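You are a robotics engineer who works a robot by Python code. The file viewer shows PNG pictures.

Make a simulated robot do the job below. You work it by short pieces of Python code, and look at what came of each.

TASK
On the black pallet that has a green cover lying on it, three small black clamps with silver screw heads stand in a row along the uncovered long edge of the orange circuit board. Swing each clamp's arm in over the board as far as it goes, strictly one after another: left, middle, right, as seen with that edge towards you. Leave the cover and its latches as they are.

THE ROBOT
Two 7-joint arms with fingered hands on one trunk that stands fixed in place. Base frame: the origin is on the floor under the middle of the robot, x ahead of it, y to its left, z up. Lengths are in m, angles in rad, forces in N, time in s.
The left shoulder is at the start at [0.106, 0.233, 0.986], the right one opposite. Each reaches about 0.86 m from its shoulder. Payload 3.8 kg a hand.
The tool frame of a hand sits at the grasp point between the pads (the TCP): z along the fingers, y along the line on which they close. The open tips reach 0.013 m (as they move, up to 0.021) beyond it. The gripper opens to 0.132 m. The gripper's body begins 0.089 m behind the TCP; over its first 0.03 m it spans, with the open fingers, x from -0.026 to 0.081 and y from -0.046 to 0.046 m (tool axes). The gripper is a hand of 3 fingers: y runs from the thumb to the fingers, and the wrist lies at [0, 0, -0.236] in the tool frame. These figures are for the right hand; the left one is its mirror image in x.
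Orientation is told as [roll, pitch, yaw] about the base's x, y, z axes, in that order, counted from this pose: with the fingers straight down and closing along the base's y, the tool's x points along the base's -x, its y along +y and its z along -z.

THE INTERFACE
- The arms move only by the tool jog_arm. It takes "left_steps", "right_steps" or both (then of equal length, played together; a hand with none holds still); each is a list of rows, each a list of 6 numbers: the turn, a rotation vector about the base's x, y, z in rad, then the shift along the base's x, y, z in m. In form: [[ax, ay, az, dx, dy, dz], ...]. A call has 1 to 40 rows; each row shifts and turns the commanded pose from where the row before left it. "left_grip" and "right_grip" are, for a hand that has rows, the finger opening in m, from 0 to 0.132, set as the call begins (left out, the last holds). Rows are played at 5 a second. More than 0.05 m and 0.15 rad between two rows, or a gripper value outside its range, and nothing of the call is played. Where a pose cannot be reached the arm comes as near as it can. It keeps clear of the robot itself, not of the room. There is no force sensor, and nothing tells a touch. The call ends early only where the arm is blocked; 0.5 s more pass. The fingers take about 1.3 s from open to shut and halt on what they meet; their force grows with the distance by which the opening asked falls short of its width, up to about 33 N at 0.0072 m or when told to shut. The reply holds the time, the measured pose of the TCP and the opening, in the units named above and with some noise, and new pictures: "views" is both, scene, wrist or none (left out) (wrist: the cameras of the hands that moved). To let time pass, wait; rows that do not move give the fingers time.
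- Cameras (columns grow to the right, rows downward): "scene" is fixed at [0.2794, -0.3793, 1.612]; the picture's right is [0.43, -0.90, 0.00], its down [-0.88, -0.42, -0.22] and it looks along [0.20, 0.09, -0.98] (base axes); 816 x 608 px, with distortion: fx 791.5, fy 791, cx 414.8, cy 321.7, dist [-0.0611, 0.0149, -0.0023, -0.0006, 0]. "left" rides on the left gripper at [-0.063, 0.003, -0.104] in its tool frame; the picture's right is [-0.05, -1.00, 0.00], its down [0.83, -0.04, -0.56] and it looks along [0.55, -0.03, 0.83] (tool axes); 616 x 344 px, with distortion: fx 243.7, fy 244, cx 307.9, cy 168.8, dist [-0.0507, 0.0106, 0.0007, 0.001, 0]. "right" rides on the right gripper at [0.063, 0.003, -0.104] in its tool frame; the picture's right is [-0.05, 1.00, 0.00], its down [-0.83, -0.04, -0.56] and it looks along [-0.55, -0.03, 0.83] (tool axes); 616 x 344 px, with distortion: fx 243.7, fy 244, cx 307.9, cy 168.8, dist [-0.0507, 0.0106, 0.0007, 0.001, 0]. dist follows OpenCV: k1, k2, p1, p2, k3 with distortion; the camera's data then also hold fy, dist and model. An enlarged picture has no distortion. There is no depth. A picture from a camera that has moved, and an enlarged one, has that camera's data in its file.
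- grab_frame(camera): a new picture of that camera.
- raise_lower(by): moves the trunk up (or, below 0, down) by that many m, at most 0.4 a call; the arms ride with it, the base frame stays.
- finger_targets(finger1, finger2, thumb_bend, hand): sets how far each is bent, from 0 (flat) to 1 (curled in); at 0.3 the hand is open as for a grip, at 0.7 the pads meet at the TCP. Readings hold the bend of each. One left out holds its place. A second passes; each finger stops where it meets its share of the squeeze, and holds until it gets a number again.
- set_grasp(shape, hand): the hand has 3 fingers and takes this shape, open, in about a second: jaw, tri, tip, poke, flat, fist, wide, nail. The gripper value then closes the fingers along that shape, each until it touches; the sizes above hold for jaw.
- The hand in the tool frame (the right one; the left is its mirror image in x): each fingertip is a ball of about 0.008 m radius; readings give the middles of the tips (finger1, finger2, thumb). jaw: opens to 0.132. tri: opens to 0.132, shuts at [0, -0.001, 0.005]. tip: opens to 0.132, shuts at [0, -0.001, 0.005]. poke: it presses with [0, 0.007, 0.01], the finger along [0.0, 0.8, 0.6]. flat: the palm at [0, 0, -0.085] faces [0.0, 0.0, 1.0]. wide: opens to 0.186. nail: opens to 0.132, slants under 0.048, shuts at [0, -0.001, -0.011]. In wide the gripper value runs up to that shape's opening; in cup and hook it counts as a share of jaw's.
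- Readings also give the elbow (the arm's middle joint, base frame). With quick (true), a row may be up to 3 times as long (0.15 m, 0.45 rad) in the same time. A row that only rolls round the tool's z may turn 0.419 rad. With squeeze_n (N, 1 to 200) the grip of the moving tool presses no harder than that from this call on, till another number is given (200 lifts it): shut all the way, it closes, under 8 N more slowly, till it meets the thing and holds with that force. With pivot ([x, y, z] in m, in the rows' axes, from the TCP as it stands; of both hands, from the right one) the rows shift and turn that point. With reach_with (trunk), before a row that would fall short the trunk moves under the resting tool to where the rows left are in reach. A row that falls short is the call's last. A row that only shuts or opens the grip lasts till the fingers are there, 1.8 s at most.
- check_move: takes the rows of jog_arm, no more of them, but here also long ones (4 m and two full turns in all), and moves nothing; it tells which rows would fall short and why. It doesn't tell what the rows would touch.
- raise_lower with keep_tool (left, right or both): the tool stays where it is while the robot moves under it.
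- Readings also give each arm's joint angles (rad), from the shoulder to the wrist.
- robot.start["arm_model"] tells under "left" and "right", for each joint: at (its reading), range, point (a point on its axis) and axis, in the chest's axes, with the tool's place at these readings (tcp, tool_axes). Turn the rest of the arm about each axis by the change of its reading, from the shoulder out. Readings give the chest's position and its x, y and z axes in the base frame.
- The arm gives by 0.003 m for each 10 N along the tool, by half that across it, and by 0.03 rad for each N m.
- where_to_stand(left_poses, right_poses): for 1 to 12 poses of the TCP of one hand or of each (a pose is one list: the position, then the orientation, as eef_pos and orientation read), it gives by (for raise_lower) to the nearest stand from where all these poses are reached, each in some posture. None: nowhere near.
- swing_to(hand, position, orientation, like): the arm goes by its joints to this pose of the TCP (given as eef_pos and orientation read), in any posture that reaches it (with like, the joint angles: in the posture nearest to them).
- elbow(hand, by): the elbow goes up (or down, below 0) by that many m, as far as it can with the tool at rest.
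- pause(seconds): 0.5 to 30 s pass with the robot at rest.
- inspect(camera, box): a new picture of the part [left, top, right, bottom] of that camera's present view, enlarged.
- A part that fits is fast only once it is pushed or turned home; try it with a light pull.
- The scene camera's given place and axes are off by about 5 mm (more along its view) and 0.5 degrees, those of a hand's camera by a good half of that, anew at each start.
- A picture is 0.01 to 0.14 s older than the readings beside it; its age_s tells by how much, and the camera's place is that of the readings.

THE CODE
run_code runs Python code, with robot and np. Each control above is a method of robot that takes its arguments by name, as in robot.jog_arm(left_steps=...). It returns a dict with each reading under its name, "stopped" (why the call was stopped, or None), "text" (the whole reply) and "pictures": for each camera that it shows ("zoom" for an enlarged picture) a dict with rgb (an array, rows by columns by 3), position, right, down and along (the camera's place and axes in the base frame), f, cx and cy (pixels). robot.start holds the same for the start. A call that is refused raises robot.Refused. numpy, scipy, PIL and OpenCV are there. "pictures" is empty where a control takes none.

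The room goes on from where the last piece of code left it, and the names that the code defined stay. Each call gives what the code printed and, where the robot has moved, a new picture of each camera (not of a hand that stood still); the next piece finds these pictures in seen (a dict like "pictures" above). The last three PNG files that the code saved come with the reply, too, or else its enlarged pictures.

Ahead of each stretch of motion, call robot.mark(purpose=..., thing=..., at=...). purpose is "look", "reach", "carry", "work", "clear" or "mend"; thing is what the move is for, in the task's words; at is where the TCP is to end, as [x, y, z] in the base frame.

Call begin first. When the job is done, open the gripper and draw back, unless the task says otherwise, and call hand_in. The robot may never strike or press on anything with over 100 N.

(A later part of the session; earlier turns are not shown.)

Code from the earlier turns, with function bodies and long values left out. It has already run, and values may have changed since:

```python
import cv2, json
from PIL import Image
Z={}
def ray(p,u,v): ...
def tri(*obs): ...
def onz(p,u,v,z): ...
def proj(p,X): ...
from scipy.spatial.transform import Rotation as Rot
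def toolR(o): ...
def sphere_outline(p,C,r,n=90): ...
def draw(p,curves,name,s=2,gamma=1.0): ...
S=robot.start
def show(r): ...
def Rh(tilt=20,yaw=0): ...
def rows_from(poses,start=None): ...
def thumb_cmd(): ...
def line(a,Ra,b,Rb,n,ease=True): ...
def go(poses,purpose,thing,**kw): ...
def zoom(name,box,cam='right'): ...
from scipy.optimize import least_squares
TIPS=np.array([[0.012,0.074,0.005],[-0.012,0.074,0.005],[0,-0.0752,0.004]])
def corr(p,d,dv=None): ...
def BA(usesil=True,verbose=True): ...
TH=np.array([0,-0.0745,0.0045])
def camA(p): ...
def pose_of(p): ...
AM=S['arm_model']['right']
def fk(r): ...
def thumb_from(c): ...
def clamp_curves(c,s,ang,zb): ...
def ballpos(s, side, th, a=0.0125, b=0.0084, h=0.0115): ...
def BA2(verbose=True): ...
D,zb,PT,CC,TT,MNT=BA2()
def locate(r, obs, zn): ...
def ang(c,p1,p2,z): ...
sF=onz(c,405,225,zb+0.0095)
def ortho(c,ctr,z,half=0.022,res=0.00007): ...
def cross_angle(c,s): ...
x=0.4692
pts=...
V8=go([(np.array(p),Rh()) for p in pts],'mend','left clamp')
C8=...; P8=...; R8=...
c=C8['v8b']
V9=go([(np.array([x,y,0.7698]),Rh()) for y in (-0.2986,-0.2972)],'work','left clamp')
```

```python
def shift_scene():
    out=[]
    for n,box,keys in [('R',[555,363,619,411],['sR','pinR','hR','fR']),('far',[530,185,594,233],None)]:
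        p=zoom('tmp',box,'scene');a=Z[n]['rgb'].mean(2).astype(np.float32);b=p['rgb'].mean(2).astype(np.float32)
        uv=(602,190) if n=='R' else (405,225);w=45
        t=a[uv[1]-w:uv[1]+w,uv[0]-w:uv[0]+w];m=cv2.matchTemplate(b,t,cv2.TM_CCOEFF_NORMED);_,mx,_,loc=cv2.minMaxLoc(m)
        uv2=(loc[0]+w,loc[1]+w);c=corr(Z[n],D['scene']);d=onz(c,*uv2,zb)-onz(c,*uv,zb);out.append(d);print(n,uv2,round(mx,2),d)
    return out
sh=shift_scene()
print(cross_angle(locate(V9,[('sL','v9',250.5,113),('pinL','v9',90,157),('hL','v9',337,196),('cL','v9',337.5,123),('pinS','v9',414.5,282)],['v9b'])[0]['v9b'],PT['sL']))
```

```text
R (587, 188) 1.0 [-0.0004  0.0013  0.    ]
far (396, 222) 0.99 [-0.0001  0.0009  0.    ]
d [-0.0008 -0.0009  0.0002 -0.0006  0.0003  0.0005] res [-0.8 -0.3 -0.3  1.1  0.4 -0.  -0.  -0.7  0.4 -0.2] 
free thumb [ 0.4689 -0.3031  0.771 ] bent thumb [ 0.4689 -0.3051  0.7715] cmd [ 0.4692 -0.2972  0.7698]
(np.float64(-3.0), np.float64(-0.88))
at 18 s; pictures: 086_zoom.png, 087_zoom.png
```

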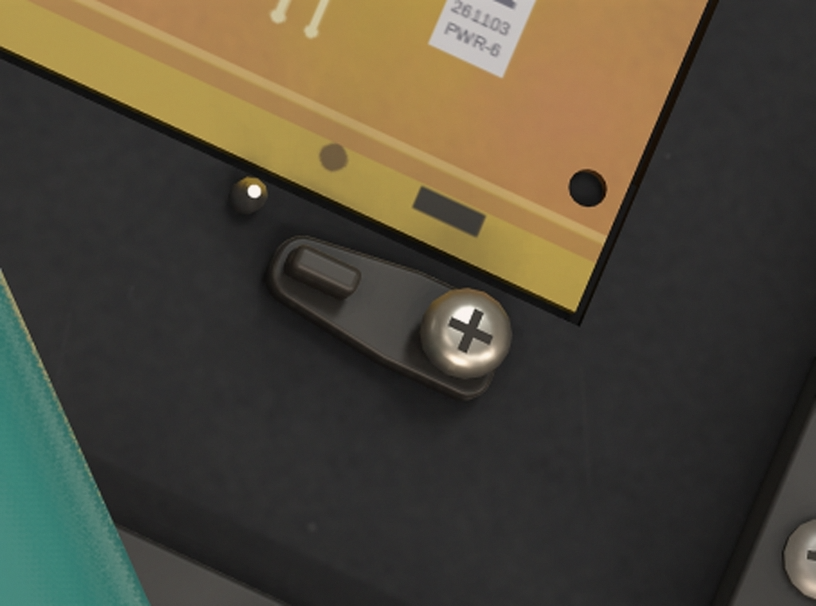

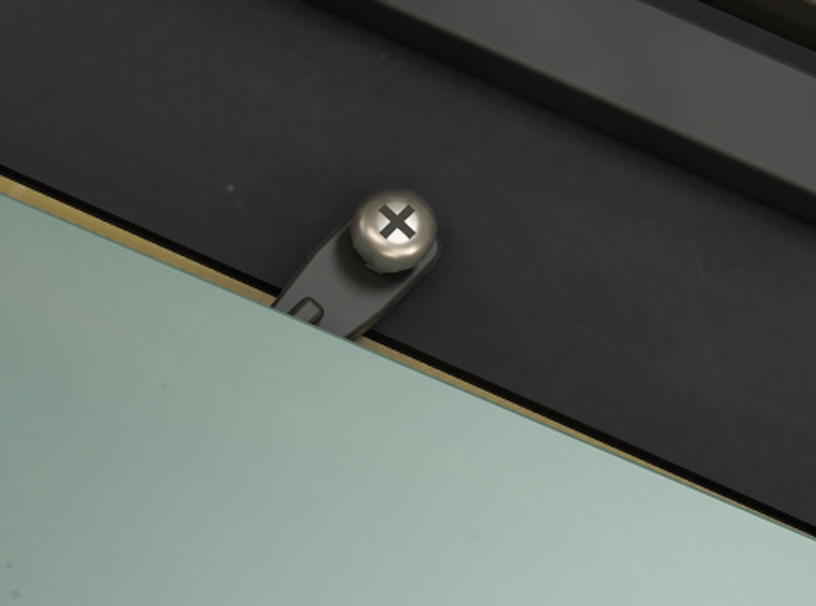

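```python
PT0={k:v.copy() for k,v in PT.items()}
def shift_pts(dR,dF):
    # rigid shift from the displacement of the right hole and the far screw
    A=[];b=[]
    for X,d in [(PT0['hR'],dR),(sF,dF)]:
        q=X-PT0['sM'];A+=[[1,0,-q[1]],[0,1,q[0]]];b+=[d[0],d[1]]
    t=np.linalg.lstsq(np.array(A),np.array(b),rcond=None)[0];print('pallet shift',t)
    for k,X in PT0.items():
        q=X-PT0['sM'];PT[k]=X+[t[0]-t[2]*q[1],t[1]+t[2]*q[0],0]
shift_pts(*sh)
OFF=np.array([0.0,-0.0015,0.0004])
e=ballpos(PT['sM'],-1,0,a=0.013,b=0.0125,h=0.0102)-OFF;print(e)
pts=[(0.4692,-0.302,0.770),(0.469,-0.308,0.7735),(0.468,-0.316,0.783),(0.464,-0.337,0.790),(0.457,-0.366,0.792),(0.450,-0.394,0.792),(0.4455,-0.411,0.790),(e[0],e[1]+0.0005,0.785),(e[0],e[1],0.778),(e[0],e[1],0.773),tuple(e)]
V10=go([(np.array(p),Rh()) for p in pts],'reach','middle clamp')
zoom('v10',[130,135,250,215]);zoom('v10b',[240,120,380,215]);zoom('v10c',[20,175,130,255])
```

```text
pallet shift [-0.0001  0.0013 -0.0025]
[ 0.4434 -0.417   0.7707]
time 21.0
stopped None
right_eef_pos [0.4431, -0.349, 0.7994]
right_orientation [0.349, 0.0, 0.0]
right_bend [0.3, 0.3, 0.3]
right_fingertips [[0.012, 0.0739, 0.0048], [-0.0126, 0.0741, 0.005], [0.0002, -0.0753, 0.0047]]
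right_joint angles [-0.564, 1.927, 1.11, 1.847, -1.007, 1.274, 1.97]
right_elbow [0.1672, -0.5403, 1.0589]
chest position [0.0592, -0.0001, 0.978]
cmd [ 0.4434 -0.3486  0.8005] err [-0.0003 -0.0004 -0.0011] rot err [-0.0001  0.      0.    ]
thumb meas [ 0.4429 -0.4182  0.7692] thumb cmd [ 0.4434 -0.417   0.7707]
at 21 s; pictures: scene, right, 089_zoom.png, 090_zoom.png, 091_zoom.png
```

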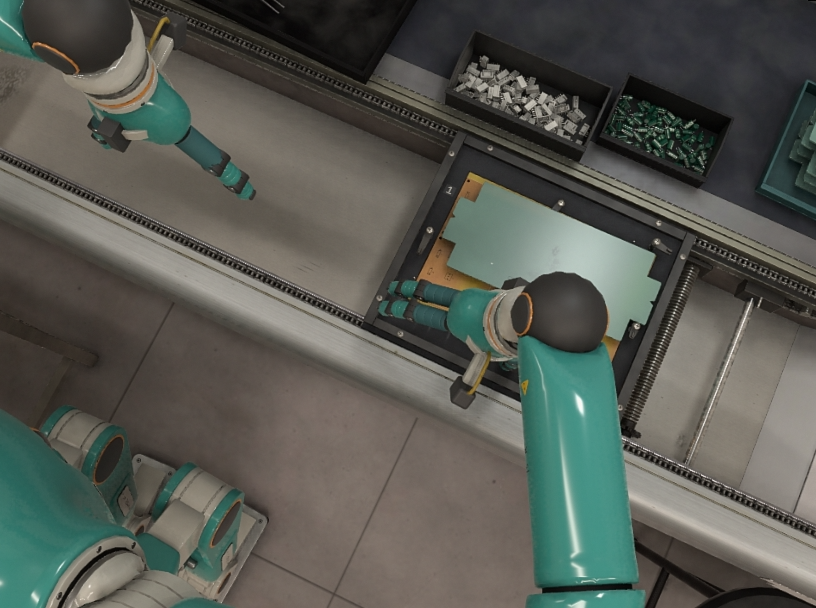

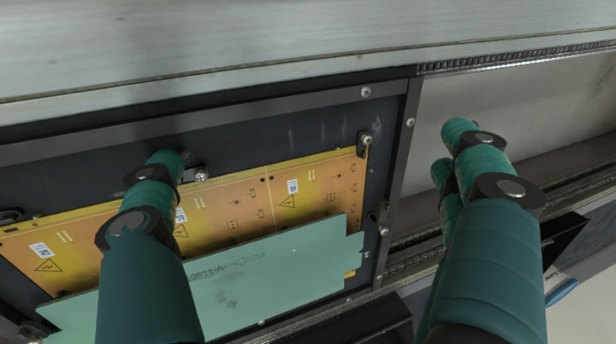

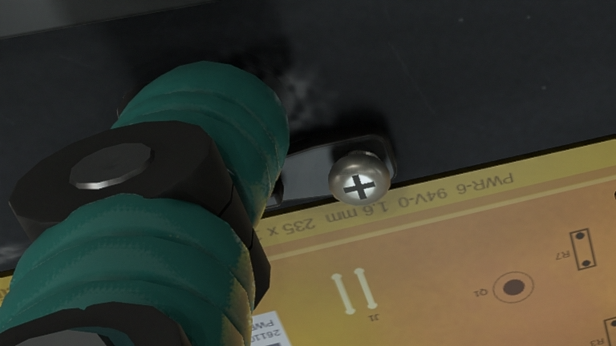

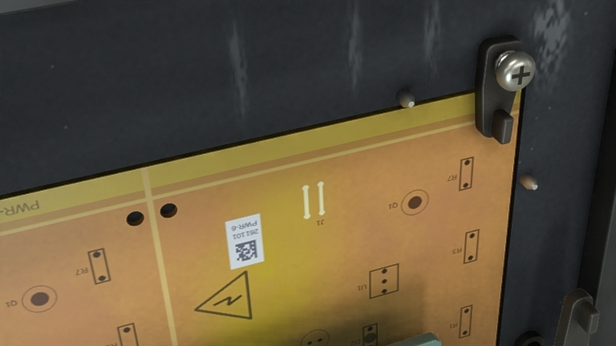

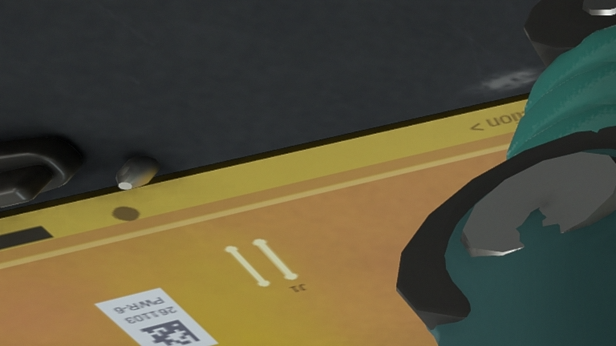

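```python
zoom('v10L',[345,122,385,166])
C10,P10,R10=locate(V10,[('sM','v10',359,187),('qM','v10',514,287),('h1','v10b',168.5,210.5),('h2','v10b',135.5,218.5),('qL','v10b',415,202),('sL','v10b',521,74),('pinL','v10b',411,104),('fR','v10c',125.5,213.5),('pinR','v10c',125,185)],['v10','v10b','v10L'])
print(cross_angle(C10['v10L'],PT['sL']),cross_angle(C10['v10'],PT['sM']),PT['sM'])
```

```text
d [-0.0002 -0.0007  0.0014 -0.0008  0.0001 -0.0004] res [-0.1  0.5  0.1  0.1  0.5 -0.5 -0.  -0.3  0.2 -0.1 -0.1  0.7  0.2 -0.2
  0.6 -0.7 -1.   0.7] 
free thumb [ 0.4429 -0.419   0.7714] bent thumb [ 0.4427 -0.4189  0.7707] cmd [ 0.4434 -0.417   0.7707]
(np.float64(-2.9), np.float64(-0.95)) (np.float64(-0.1), np.float64(-0.76)) [ 0.4559 -0.4055  0.7707]
at 21 s; pictures: 093_zoom.png
```

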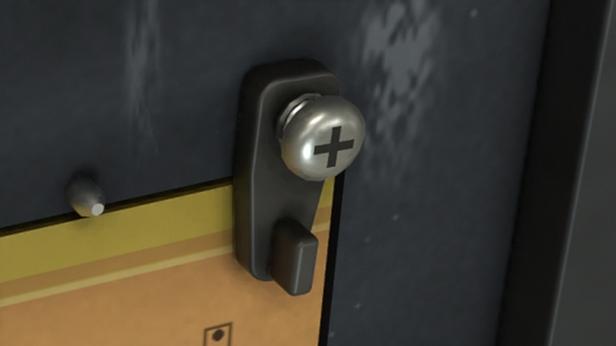

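```python
OFF=np.array([-0.0003,-0.002,0.0005])
def arc(s,side,ts,h=lambda t:0.0100,a=0.013,d=0.003): 
    return [ballpos(s,side,t,a=a,b=0.0086,h=h(t))+[0,-side*d*min(1,np.sin(np.radians(min(t,90)))/0.87),0]-OFF for t in ts]
pts=[ballpos(PT['sM'],-1,0,a=0.013,b=0.0105,h=0.0100)-OFF]+arc(PT['sM'],-1,[0,10,21,32,43,54,65,75,83,90,94])
print(np.array(pts))
V11=go([(p,Rh()) for p in pts],'work','middle clamp')
zoom('v11',[130,115,250,195]);zoom('v11b',[143,118,203,173]);zoom('v11c',[200,100,370,215])
```

```text
[[ 0.4457 -0.4165  0.7704]
 [ 0.4476 -0.4165  0.7704]
 [ 0.45   -0.4172  0.7704]
 [ 0.4529 -0.4175  0.7704]
 [ 0.4558 -0.4173  0.7704]
 [ 0.4588 -0.4165  0.7704]
 [ 0.4617 -0.4153  0.7704]
 [ 0.4644 -0.4138  0.7704]
 [ 0.4666 -0.4122  0.7704]
 [ 0.4681 -0.4106  0.7704]
 [ 0.4692 -0.4091  0.7704]
 [ 0.4698 -0.4082  0.7704]]
time 23.8
stopped None
right_eef_pos [0.4684, -0.3423, 0.8025]
right_orientation [0.338, 0.0, -0.006]
right_bend [0.3, 0.3, 0.3]
right_fingertips [[0.012, 0.0739, 0.0048], [-0.0126, 0.0741, 0.005], [0.0004, -0.0771, 0.002]]
right_joint angles [-0.564, 2.023, 1.091, 1.761, -0.976, 1.253, 1.962]
right_elbow [0.1923, -0.5247, 1.0675]
chest position [0.0589, -0.0002, 0.9781]
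cmd [ 0.4698 -0.3397  0.8002] err [-0.0014 -0.0026  0.0023] rot err [-0.0111  0.     -0.006 ]
thumb meas [ 0.4676 -0.4144  0.775 ] thumb cmd [ 0.4698 -0.4082  0.7704]
at 24 s; pictures: scene, right, 095_zoom.png, 096_zoom.png, 097_zoom.png
```

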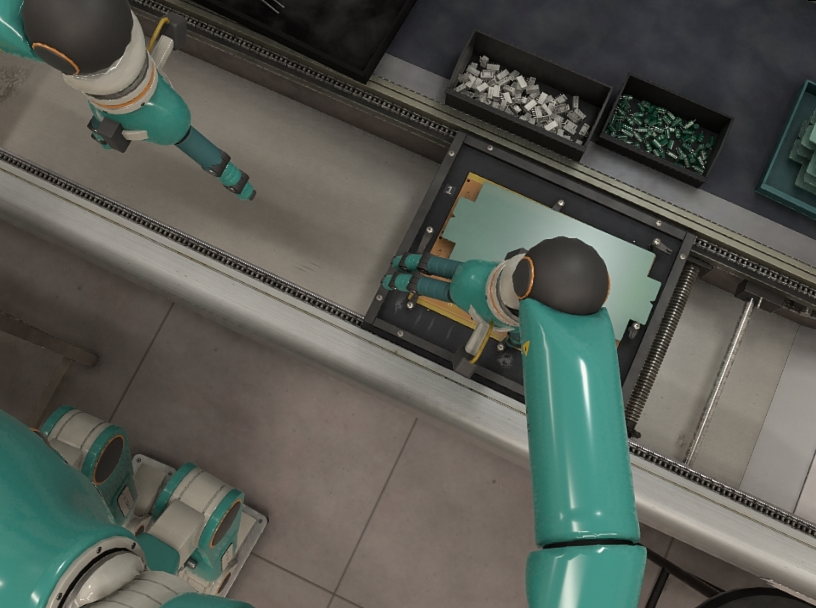

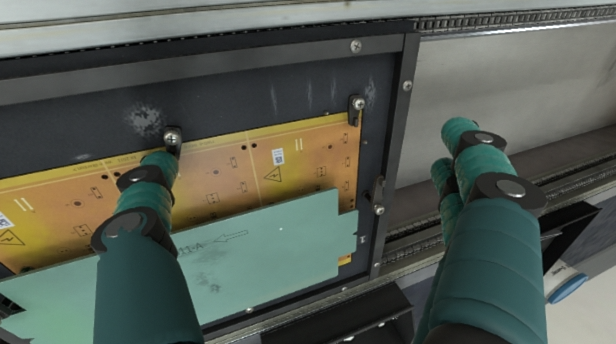

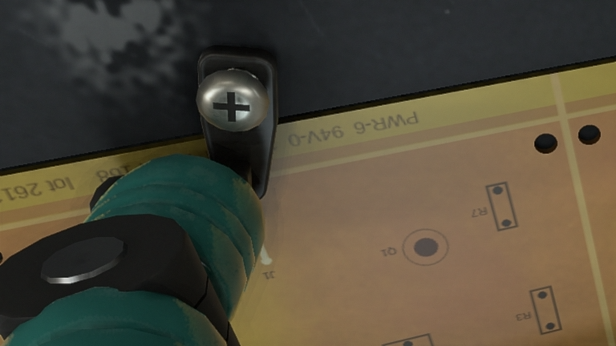

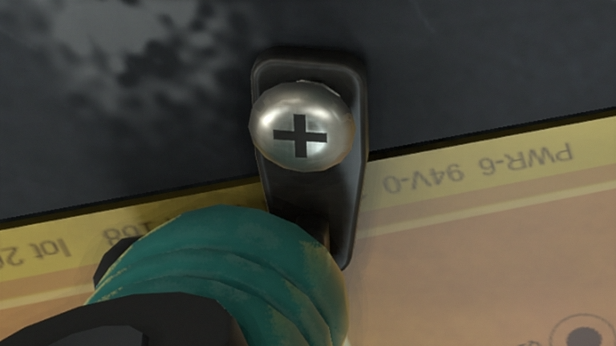

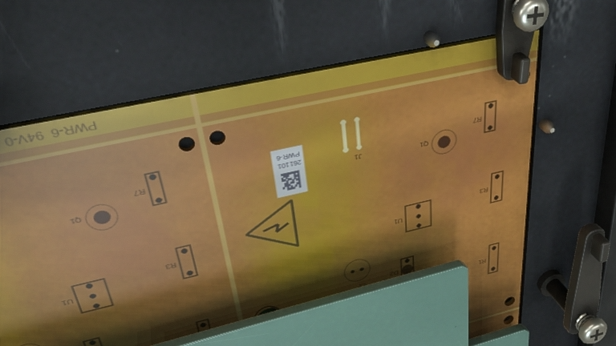

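```python
C11,P11,R11=locate(V11,[('sM','v11',231.5,107),('qM','v11',426,247),('h1','v11',589.5,134.5),('h2','v11',546,143.5),('qL','v11c',444,141.5),('sL','v11c',536,15),('pinL','v11c',436,44)],['v11','v11b','v11c'])
print(cross_angle(C11['v11b'],PT['sM']))
c=C11['v11b'];draw(Z['v11b'],[sphere_outline(c,P11+R11@np.array(V11['right_fingertips'][2]),0.008)]+clamp_curves(c,PT['sM'],np.radians(-90+76),zb),'o1.png',gamma=0.5)
print(P11+R11@np.array(V11['right_fingertips'][2])-np.r_[PT['sM'][:2],zb])
p=zoom('tmp',[530,185,594,233],'scene');a=Z['far']['rgb'].mean(2).astype(np.float32);b=p['rgb'].mean(2).astype(np.float32)
m=cv2.matchTemplate(b,a[180:270,360:450],cv2.TM_CCOEFF_NORMED);print(np.array(cv2.minMaxLoc(m)[3])+45)
```

```text
d [ 0.0004  0.0004  0.     -0.0003 -0.0001  0.0007] res [-0.7  0.3  0.3  0.4  0.4 -0.1  0.3 -0.2  0.2  0.2 -0.7  0.4  0.5 -1. ] 
free thumb [ 0.4685 -0.4115  0.7738] bent thumb [ 0.468  -0.414   0.7751] cmd [ 0.4698 -0.4082  0.7704]
(np.float64(-17.1), np.float64(-0.74))
[ 0.0121 -0.0084  0.0142]
[396 220]
at 24 s; pictures: o1.png
```

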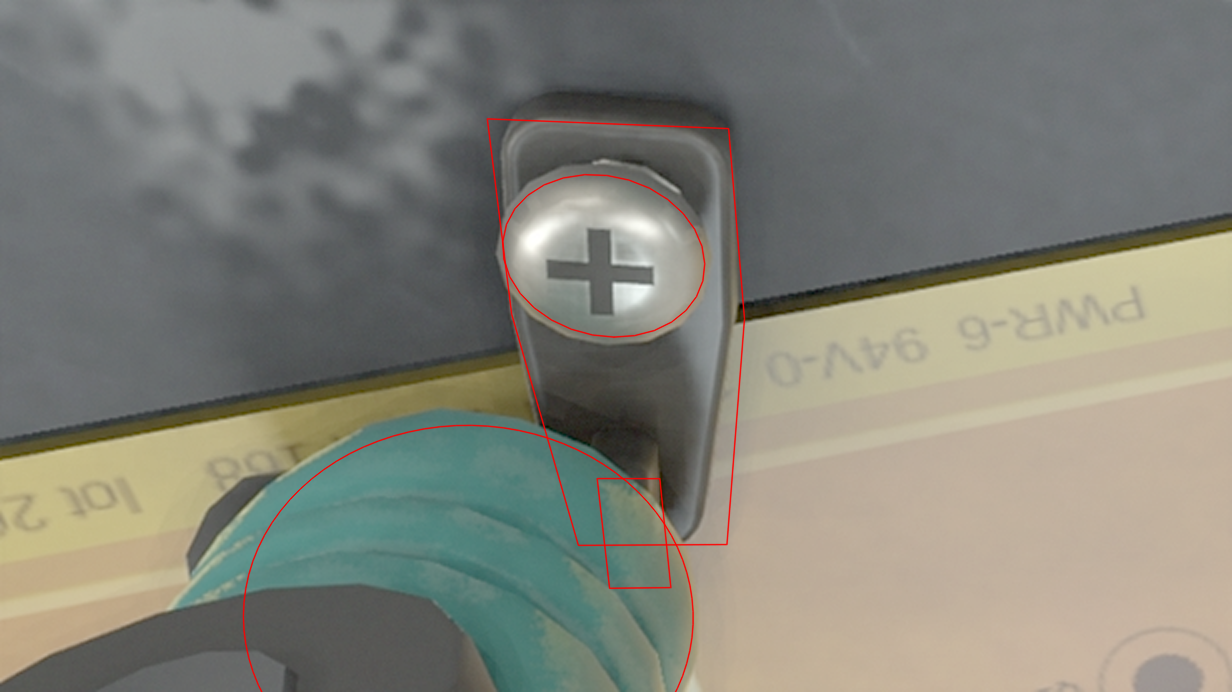

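```python
f1=P11+R11@TIPS[0];f2=P11+R11@TIPS[1]
pl=robot.grab_frame(camera='left')['pictures']['left']
uv=proj(corr(pl,D['left']),(f1+f2)/2);print(uv)
u=min(uv[0],616-36)
p=zoom('nl',[u-36,uv[1]-25,u+36,uv[1]+25],'left');c=corr(p,D['left']);draw(p,[sphere_outline(c,f,0.008) for f in (f1,f2)],'o1.png',gamma=0.6)
uv=proj(corr(S['pictures']['scene'],D['scene']),(f1+f2)/2)
p=zoom('ns',[uv[0]-30,uv[1]-28,uv[0]+44,uv[1]+28],'scene');c=corr(p,D['scene']);draw(p,[sphere_outline(c,f,0.008) for f in (f1,f2)],'o2.png',s=1,gamma=0.6)
```

```text
[584.9927 111.4579]
at 24 s; pictures: o1.png, o2.png
```

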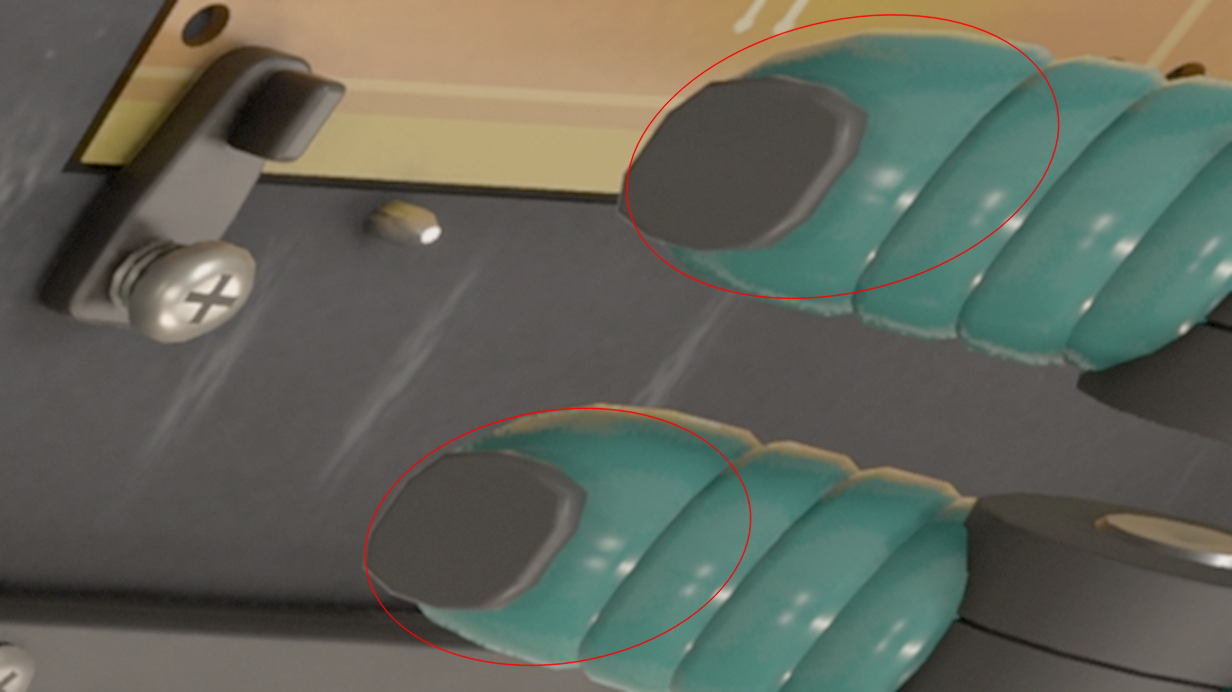

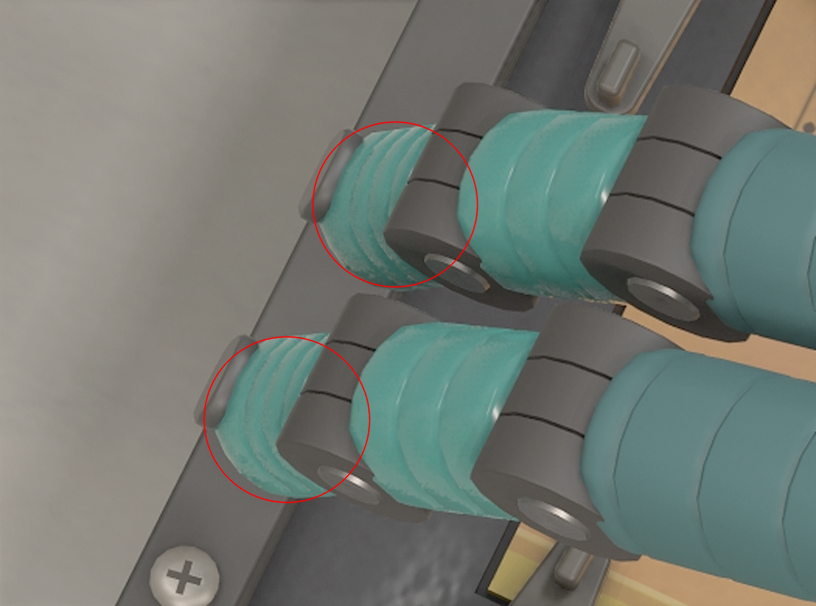

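```python
OFF=np.array([-0.0007,-0.001,0.0005])
e=ballpos(PT['sR'],1,0,a=0.013,b=0.013,h=0.0112)-OFF;print(e,PT['sR'])
pts=[((0.4685,-0.413,0.7712),0),((0.467,-0.419,0.776),0),((0.465,-0.428,0.785),-3),((0.461,-0.443,0.790),-10),((0.457,-0.459,0.792),-18),((0.453,-0.473,0.792),-26),((0.449,-0.485,0.792),-34),((0.446,-0.494,0.791),-42),((0.4445,-0.499,0.789),-50),((e[0],e[1],0.786),-56),((e[0],e[1],0.781),-60),((e[0],e[1],0.776),-60),((e[0],e[1],0.773),-60),(tuple(e),-60)]
poses=[(np.array(p),Rh(20,y)) for p,y in pts]
test=poses+[(p,Rh(20,-60)) for p in arc(PT['sR'],1,[0,30,60,90,110],d=0)]
rows,_,_=rows_from(test);t=robot.check_move(right_steps=rows)['text'];print(t)
# joint 7 at the goal, with the elbow near its present place
def fkq(q,r):
    T=np.eye(4)
    for a,pt,ax,qq in zip(AM['at'],AM['point'],AM['axis'],q):
        Rr=Rot.from_rotvec(np.array(ax)/np.linalg.norm(ax)*(qq-a)).as_matrix();M=np.eye(4);M[:3,:3]=Rr;M[:3,3]=pt-Rr@pt;T=T@M
    C=np.array(r['chest axes']).T
    return np.array(r['chest position'])+C@(T[:3,:3]@AM['tcp']+T[:3,3]),C@T[:3,:3]@np.array(AM['tool_axes']).T
q0=np.array(V11['right_joint angles']);Rg=Rh(20,-60);Pg=e-Rg@TH
def f(q):
    P,R=fkq(q,V11);return np.r_[(P-Pg)*100,Rot.from_matrix(R@Rg.T).as_rotvec()*30,(q-q0)*0.1]
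print(least_squares(f,q0).x)
print('cover corner',tri((CC['all'],583,431),(CC['v0'],128,176)))
```

```text
[ 0.4438 -0.5005  0.7716] [ 0.4561 -0.5145  0.7702]
every row is in reach
right fingertips at the last pose, as now bent (base frame): [[0.587, -0.43, 0.82], [0.599, -0.451, 0.82], [0.47, -0.512, 0.771]]
[-0.5911  1.8293  1.1177  1.7024 -1.2439  1.1317  2.8313]
cover corner (array([ 0.518 , -0.523 ,  0.7751]), [np.float64(0.0006914139922145525), np.float64(0.0006914139922144664)])
at 24 s; pictures: scene
```

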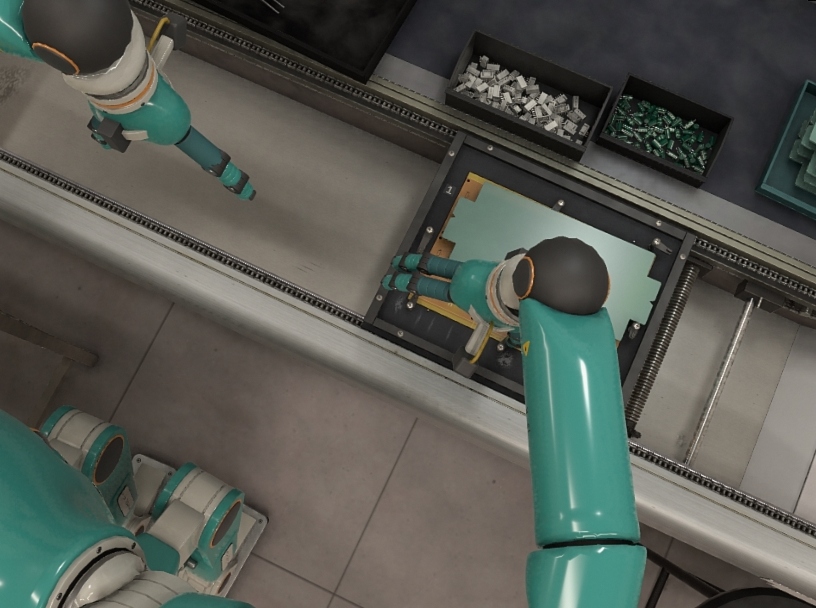

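```python
YR=-52
poses=[(np.array(p),Rh(20,y*52/60)) for p,y in pts]
V12=go(poses,'reach','right clamp')
zoom('v12',[110,110,250,200]);zoom('v12b',[200,90,370,215])
```

```text
time 27.0
stopped None
right_eef_pos [0.4974, -0.4594, 0.8011]
right_orientation [0.346, 0.003, -0.905]
right_bend [0.3, 0.3, 0.29]
right_fingertips [[0.012, 0.0739, 0.0048], [-0.0126, 0.0741, 0.005], [-0.0007, -0.0751, 0.004]]
right_joint angles [-0.635, 1.834, 1.152, 1.688, -1.183, 1.147, 2.66]
right_elbow [0.1404, -0.5499, 1.0517]
chest position [0.0591, -0.0001, 0.9785]
cmd [ 0.4978 -0.4583  0.8014] err [-0.0004 -0.0011 -0.0003] rot err [0.0005 0.0043 0.0026]
thumb meas [ 0.4433 -0.5027  0.7719] thumb cmd [ 0.4438 -0.5005  0.7716]
at 27 s; pictures: scene, right, 106_zoom.png, 107_zoom.png
```

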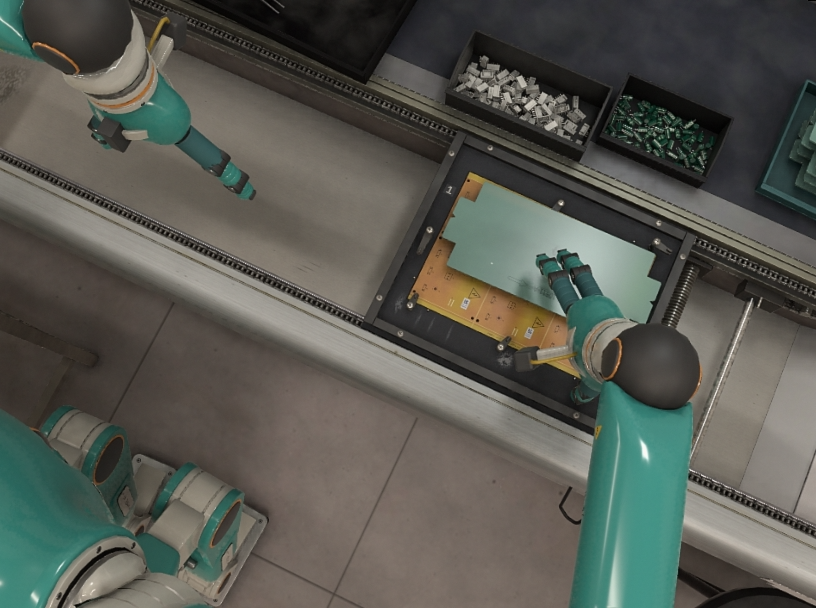

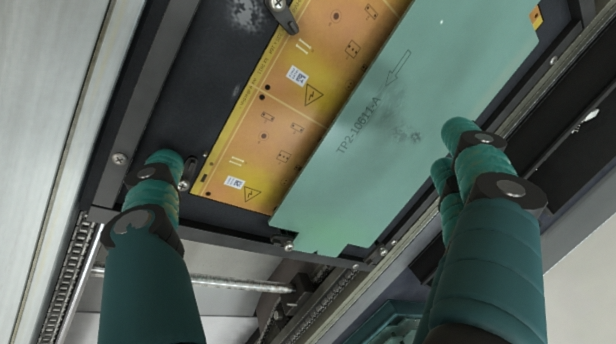

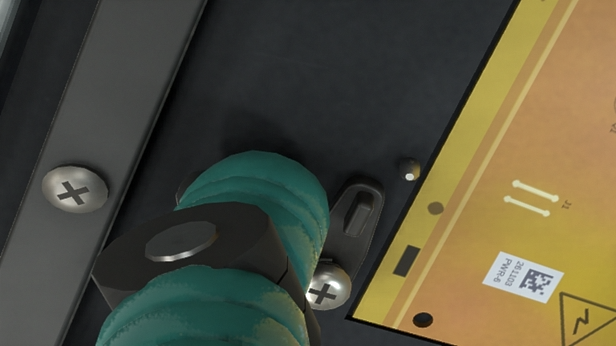

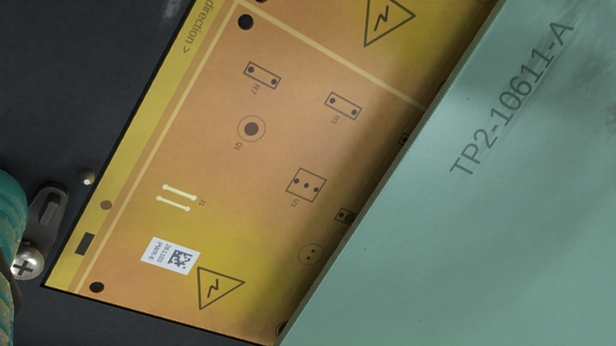

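```python
C12,P12,R12=locate(V12,[('sR','v12',324,294),('pinR','v12',409.5,177),('fR','v12',435.5,208.5),('hR','v12',423,320),('cR','v12',352,317),('F3','v12',73,193),('qR','v12b',251.5,129),('h4','v12b',245.5,22)],['v12'])
print(P12+R12@TIPS[2]-np.r_[PT['sR'][:2],zb],cross_angle(C12['v12'],PT['sR']))
c=C12['v12'];draw(Z['v12'],[sphere_outline(c,P12+R12@TIPS[2],0.008)]+clamp_curves(c,PT['sR'],np.radians(90),zb),'o1.png',gamma=0.6)
for n,k,box,f in [('sL2','sL',[381,277,445,325],'o2.png'),('sM2','sM',[472,320,536,368],'o3.png')]:
    p=zoom(n,box,'scene');print(k,cross_angle(corr(p,D['scene']),PT[k]));draw(p,[],f,s=1,gamma=0.7)
```

```text
d [ 0.0013 -0.0004  0.0007 -0.0005 -0.0007  0.0001] res [-0.9  0.5 -0.3  0.7  0.2 -0.2  0.1  0.3 -0.3  1.   1.1 -0.9  0.1 -0.5
  0.4 -0.3] 
free thumb [ 0.4441 -0.5027  0.7725] bent thumb [ 0.4446 -0.5031  0.7725] cmd [ 0.4438 -0.5005  0.7716]
[-0.012   0.0118  0.0115] (np.float64(0.0), np.float64(-0.84))
sL (np.float64(-3.1), np.float64(-0.88))
sM (np.float64(-17.5), np.float64(-0.86))
at 27 s; pictures: o1.png, o2.png, o3.png
```

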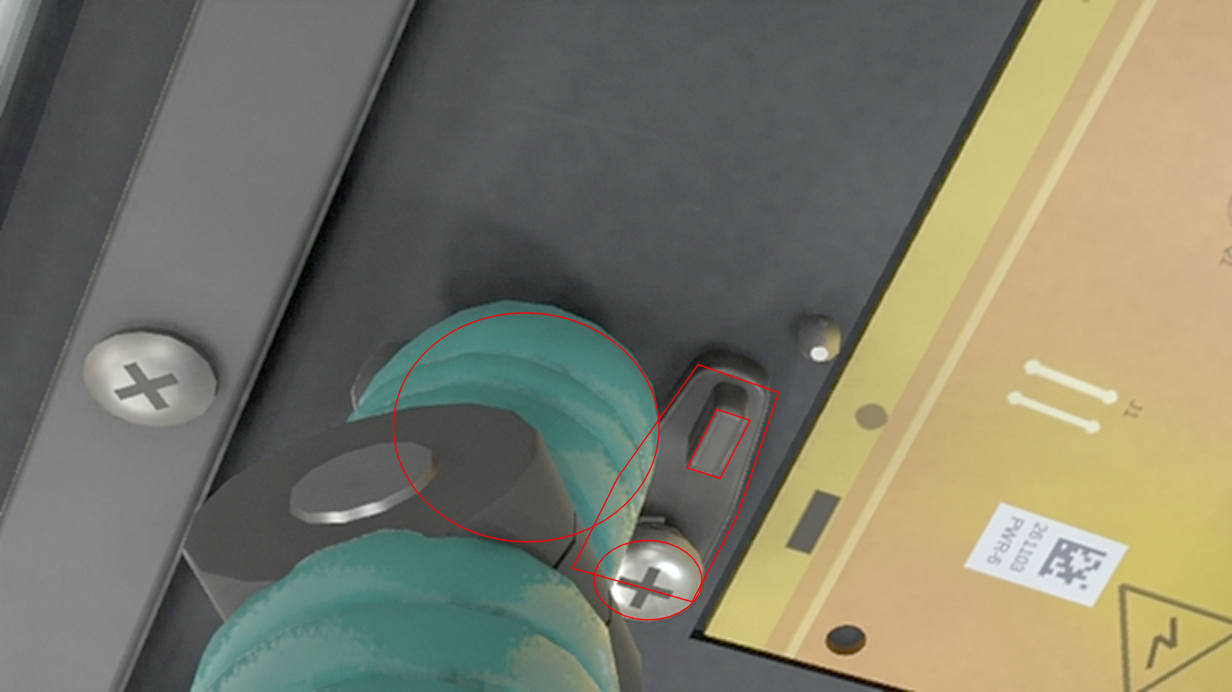

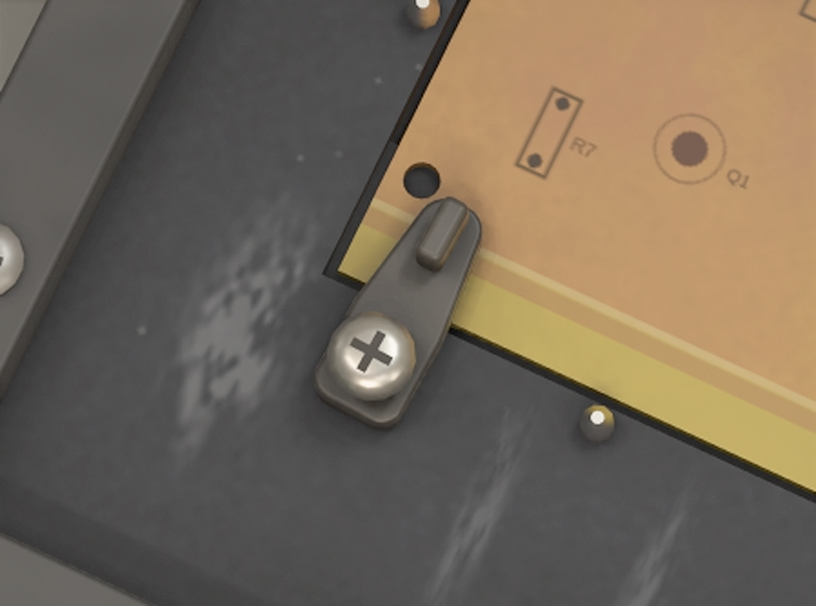

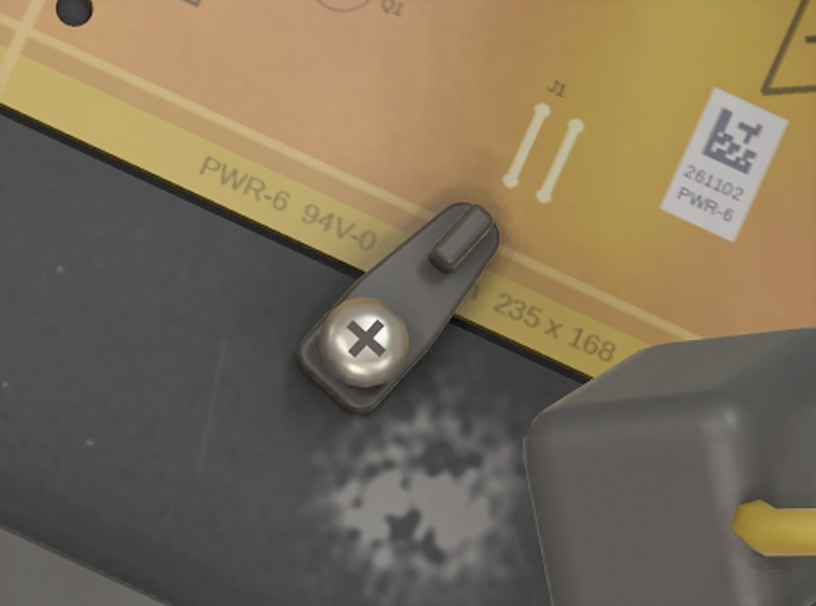

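```python
OFF=np.array([0.0002,-0.002,0.0008])
yh=np.array([np.sin(np.radians(52)),np.cos(np.radians(52)),0])
def pR(t,h,b=0.0085,a=0.0127):
    k=np.cos(np.radians(t+38));k=k if k>0 else 0.6*k
    return ballpos(PT['sR'],1,t,a=a,b=b,h=h)+0.0025*k*yh-OFF
pts=[pR(0,0.011,0.0112)]+[pR(t,h) for t,h in [(0,0.0108),(11,0.0108),(22,0.0108),(33,0.0108),(44,0.0108),(55,0.0106),(65,0.0102),(74,0.0098),(81,0.0097),(85,0.0097)]]
print(np.array(pts)+OFF-np.r_[PT['sR'][:2],zb])
V13=go([(p,Rh(20,YR)) for p in pts],'work','right clamp')
zoom('v13',[100,110,240,200]);zoom('v13b',[115,135,185,185])
```

```text
[[-0.0096  0.0139  0.011 ]
 [-0.0069  0.0139  0.0108]
 [-0.0046  0.0151  0.0108]
 [-0.0021  0.0157  0.0108]
 [ 0.0004  0.0158  0.0108]
 [ 0.003   0.0153  0.0108]
 [ 0.0055  0.0142  0.0106]
 [ 0.0077  0.0129  0.0102]
 [ 0.0094  0.0113  0.0098]
 [ 0.0106  0.0099  0.0097]
 [ 0.0113  0.0091  0.0097]]
time 29.7
stopped None
right_eef_pos [0.5204, -0.4617, 0.7999]
right_orientation [0.35, 0.002, -0.905]
right_bend [0.3, 0.3, 0.31]
right_fingertips [[0.012, 0.0739, 0.0048], [-0.0126, 0.0741, 0.005], [0.0005, -0.0742, 0.0029]]
right_joint angles [-0.642, 1.915, 1.117, 1.588, -1.133, 1.119, 2.616]
right_elbow [0.1642, -0.5369, 1.0579]
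chest position [0.0592, -0.0001, 0.9785]
cmd [ 0.5211 -0.4613  0.7996] err [-0.0007 -0.0004  0.0003] rot err [0.0022 0.0005 0.0026]
thumb meas [ 0.466  -0.5037  0.7717] thumb cmd [ 0.4672 -0.5034  0.7698]
at 30 s; pictures: scene, right, 112_zoom.png, 113_zoom.png
```

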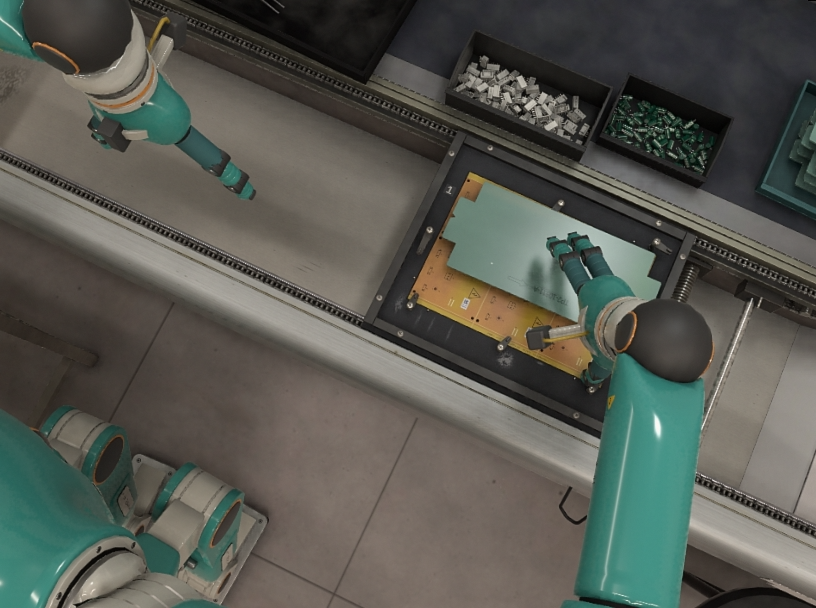

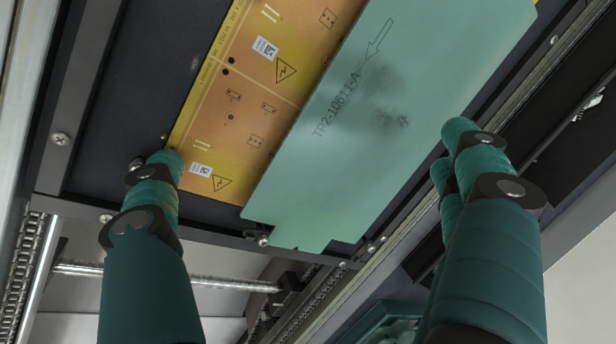

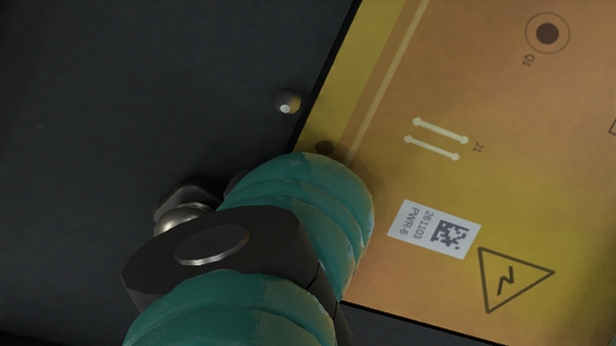

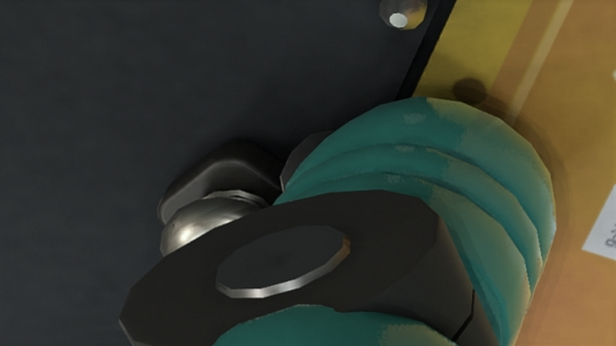

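```python
p=zoom('sR2',[560,358,624,406],'scene');c=corr(p,D['scene']);print(cross_angle(c,PT['sR']));draw(p,[],'o1.png',s=1,gamma=0.6)
C13,P13,R13=locate(V13,[('pinR','v13',285.5,108.5),('fR','v13',325,148),('qR','v13',547.5,33.5)],['v13','v13b'])
print(P13+R13@np.array(V13['right_fingertips'][2])-np.r_[PT['sR'][:2],zb])
```

```text
(np.float64(-22.6), np.float64(-0.81))
d [ 0.0014 -0.0007 -0.0005 -0.0003 -0.      0.0008] res [-0.   1.1  0.2 -0.   0.2 -0.7] 
free thumb [ 0.4673 -0.5052  0.7699] bent thumb [ 0.4675 -0.5045  0.7713] cmd [ 0.4672 -0.5034  0.7698]
[0.0114 0.01   0.0103]
at 30 s; pictures: o1.png
```

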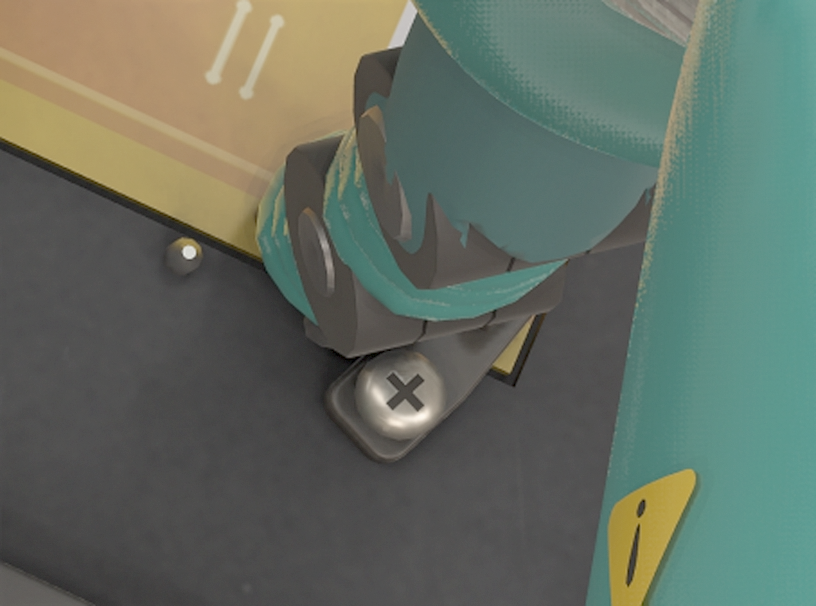

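```python
OFF=np.array([0.0001,-0.0017,0.0003])
bp=lambda t,b: ballpos(PT['sR'],1,t,a=0.0127,b=b,h=0.0097)-OFF
pts=[bp(94,0.0088),bp(103,0.009),bp(112,0.009),bp(113,0.0072),bp(114,0.0056),bp(115,0.0045)]
print(np.array(pts)+OFF-np.r_[PT['sR'][:2],zb])
V14=go([(p,Rh(20,YR)) for p in pts],'work','right clamp')
zoom('v14',[100,100,240,190])
p=zoom('sR3',[560,358,624,406],'scene');c=corr(p,D['scene']);print(cross_angle(c,PT['sR']));draw(p,[],'o1.png',s=1,gamma=0.6);draw(Z['v14'],[],'o2.png',s=1,gamma=0.6)
```

```text
[[ 0.0133  0.0079  0.0097]
 [ 0.0144  0.0059  0.0097]
 [ 0.0151  0.0036  0.0097]
 [ 0.0145  0.0017  0.0097]
 [ 0.0139 -0.      0.0097]
 [ 0.0134 -0.0013  0.0097]]
time 31.6
stopped None
right_eef_pos [0.5245, -0.4688, 0.8002]
right_orientation [0.352, -0.001, -0.909]
right_bend [0.3, 0.3, 0.31]
right_fingertips [[0.012, 0.0739, 0.0048], [-0.0126, 0.0741, 0.005], [-0.0003, -0.0725, 0.0053]]
right_joint angles [-0.637, 1.918, 1.112, 1.56, -1.122, 1.121, 2.592]
right_elbow [0.1642, -0.5369, 1.0579]
chest position [0.0593, 0.0004, 0.9785]
cmd [ 0.5234 -0.4719  0.8001] err [0.0011 0.0031 0.0001] rot err [ 0.001  -0.0029 -0.0014]
thumb meas [ 0.4725 -0.5098  0.7702] thumb cmd [ 0.4694 -0.5141  0.7703]
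(np.float64(-24.5), np.float64(-0.83))
at 32 s; pictures: scene, right, o1.png, o2.png
```

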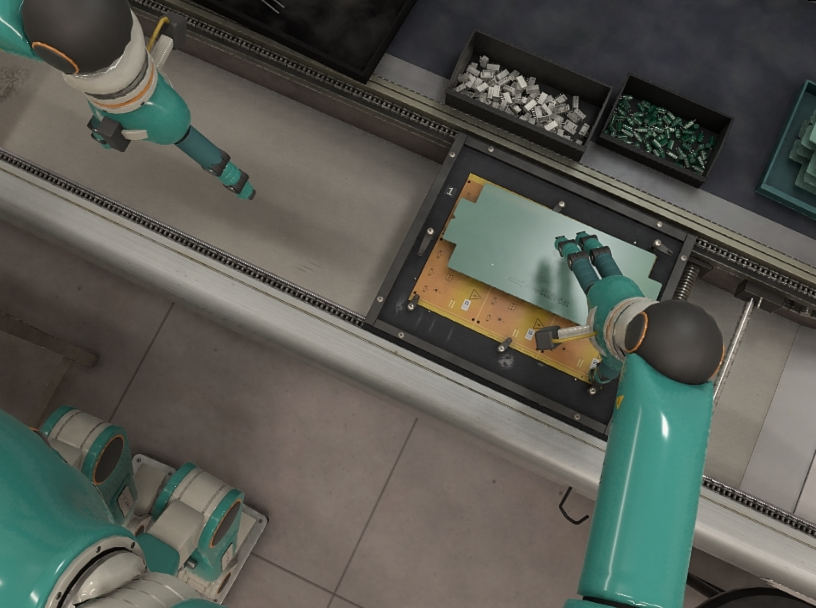

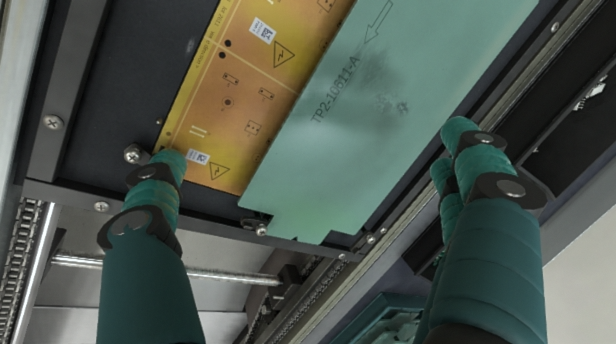

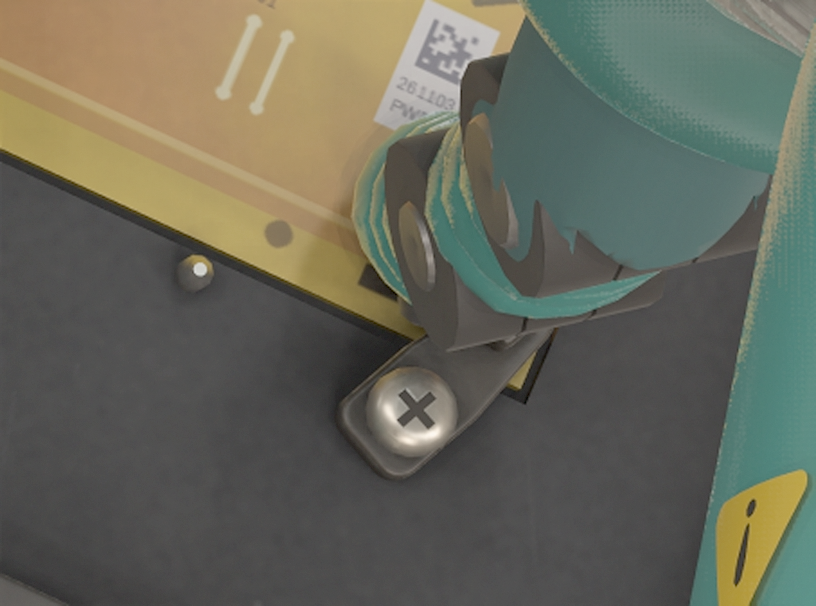

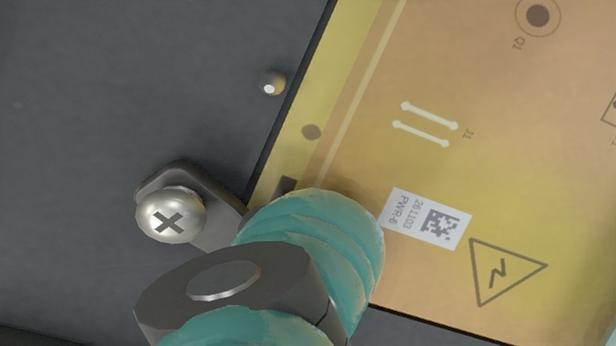

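```python
s=onz(c,416,409,PT['sR'][2]);print('right angle now',cross_angle(c,s),s-PT['sR'])
a=thumb_cmd()
poses=[(a+[0.0018,0.0045,0.0005],Rh(20,YR)),(a+[0.003,0.008,0.004],Rh(20,YR)),(a+[0.003,0.009,0.016],Rh(20,YR))]
b0=poses[-1][0];b1=b0+[0,0,0.06];b2=np.array([0.385,-0.56,0.875])
for i in range(1,9):
    t=i/8;s_=np.sin(t*np.pi/2)
    poses.append(((1-s_)**2*b0+2*s_*(1-s_)*b1+s_*s_*b2,Rh(20,YR+32*(t*t*(3-2*t)))))
rows,_,_=rows_from(poses);print(np.abs(np.array(rows)).max(0));t=robot.check_move(right_steps=rows)['text'];print(t)
assert 'every row is in reach' in t
V15=go(poses,'clear','right clamp')
for n,k,box,uv in [('eL','sL',[385,277,449,325],None),('eM','sM',[475,322,539,370],None),('eR','sR',[562,360,626,408],None)]:
    p=zoom(n,box,'scene');print(k,cross_angle(corr(p,D['scene']),PT0[k]))
zoom('eall',[350,120,710,430],'scene')
Image.fromarray((255*(np.hstack([Z[n]['rgb'][100:520,200:620] for n in ['eL','eM','eR']])/255.)**0.7).astype(np.uint8)).save('o1.png')
Image.fromarray(np.hstack([Z['all']['rgb'],Z['eall']['rgb']])).save('o2.png')
```

```text
right angle now (np.float64(-24.6), np.float64(-0.83)) [-0.001  -0.0011  0.    ]
[0.     0.     0.1025 0.0226 0.0067 0.0222]
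every row is in reach
right fingertips at the last pose, as now bent (base frame): [[0.421, -0.425, 0.925], [0.444, -0.433, 0.925], [0.385, -0.56, 0.874]]
time 34.5
stopped None
right_eef_pos [0.4071, -0.4957, 0.9047]
right_orientation [0.348, 0.001, -0.351]
right_bend [0.3, 0.3, 0.3]
right_fingertips [[0.012, 0.0739, 0.0048], [-0.0126, 0.0741, 0.005], [0.0001, -0.0754, 0.0036]]
right_joint angles [-0.452, 1.674, 1.339, 1.587, -1.087, 1.724, 2.054]
right_elbow [0.0953, -0.5571, 1.0323]
chest position [0.0584, 0.0001, 0.9815]
cmd [ 0.4084 -0.4957  0.9047] err [-0.0013 -0.     -0.    ] rot err [-0.0007  0.0013 -0.0019]
thumb meas [ 0.383  -0.5611  0.8756] thumb cmd [ 0.385 -0.56   0.875]
sL (np.float64(-3.0), np.float64(-0.88))
sM (np.float64(-17.5), np.float64(-0.88))
sR (np.float64(-0.2), np.float64(-0.44))
at 34 s; pictures: scene, right, o1.png, o2.png
```

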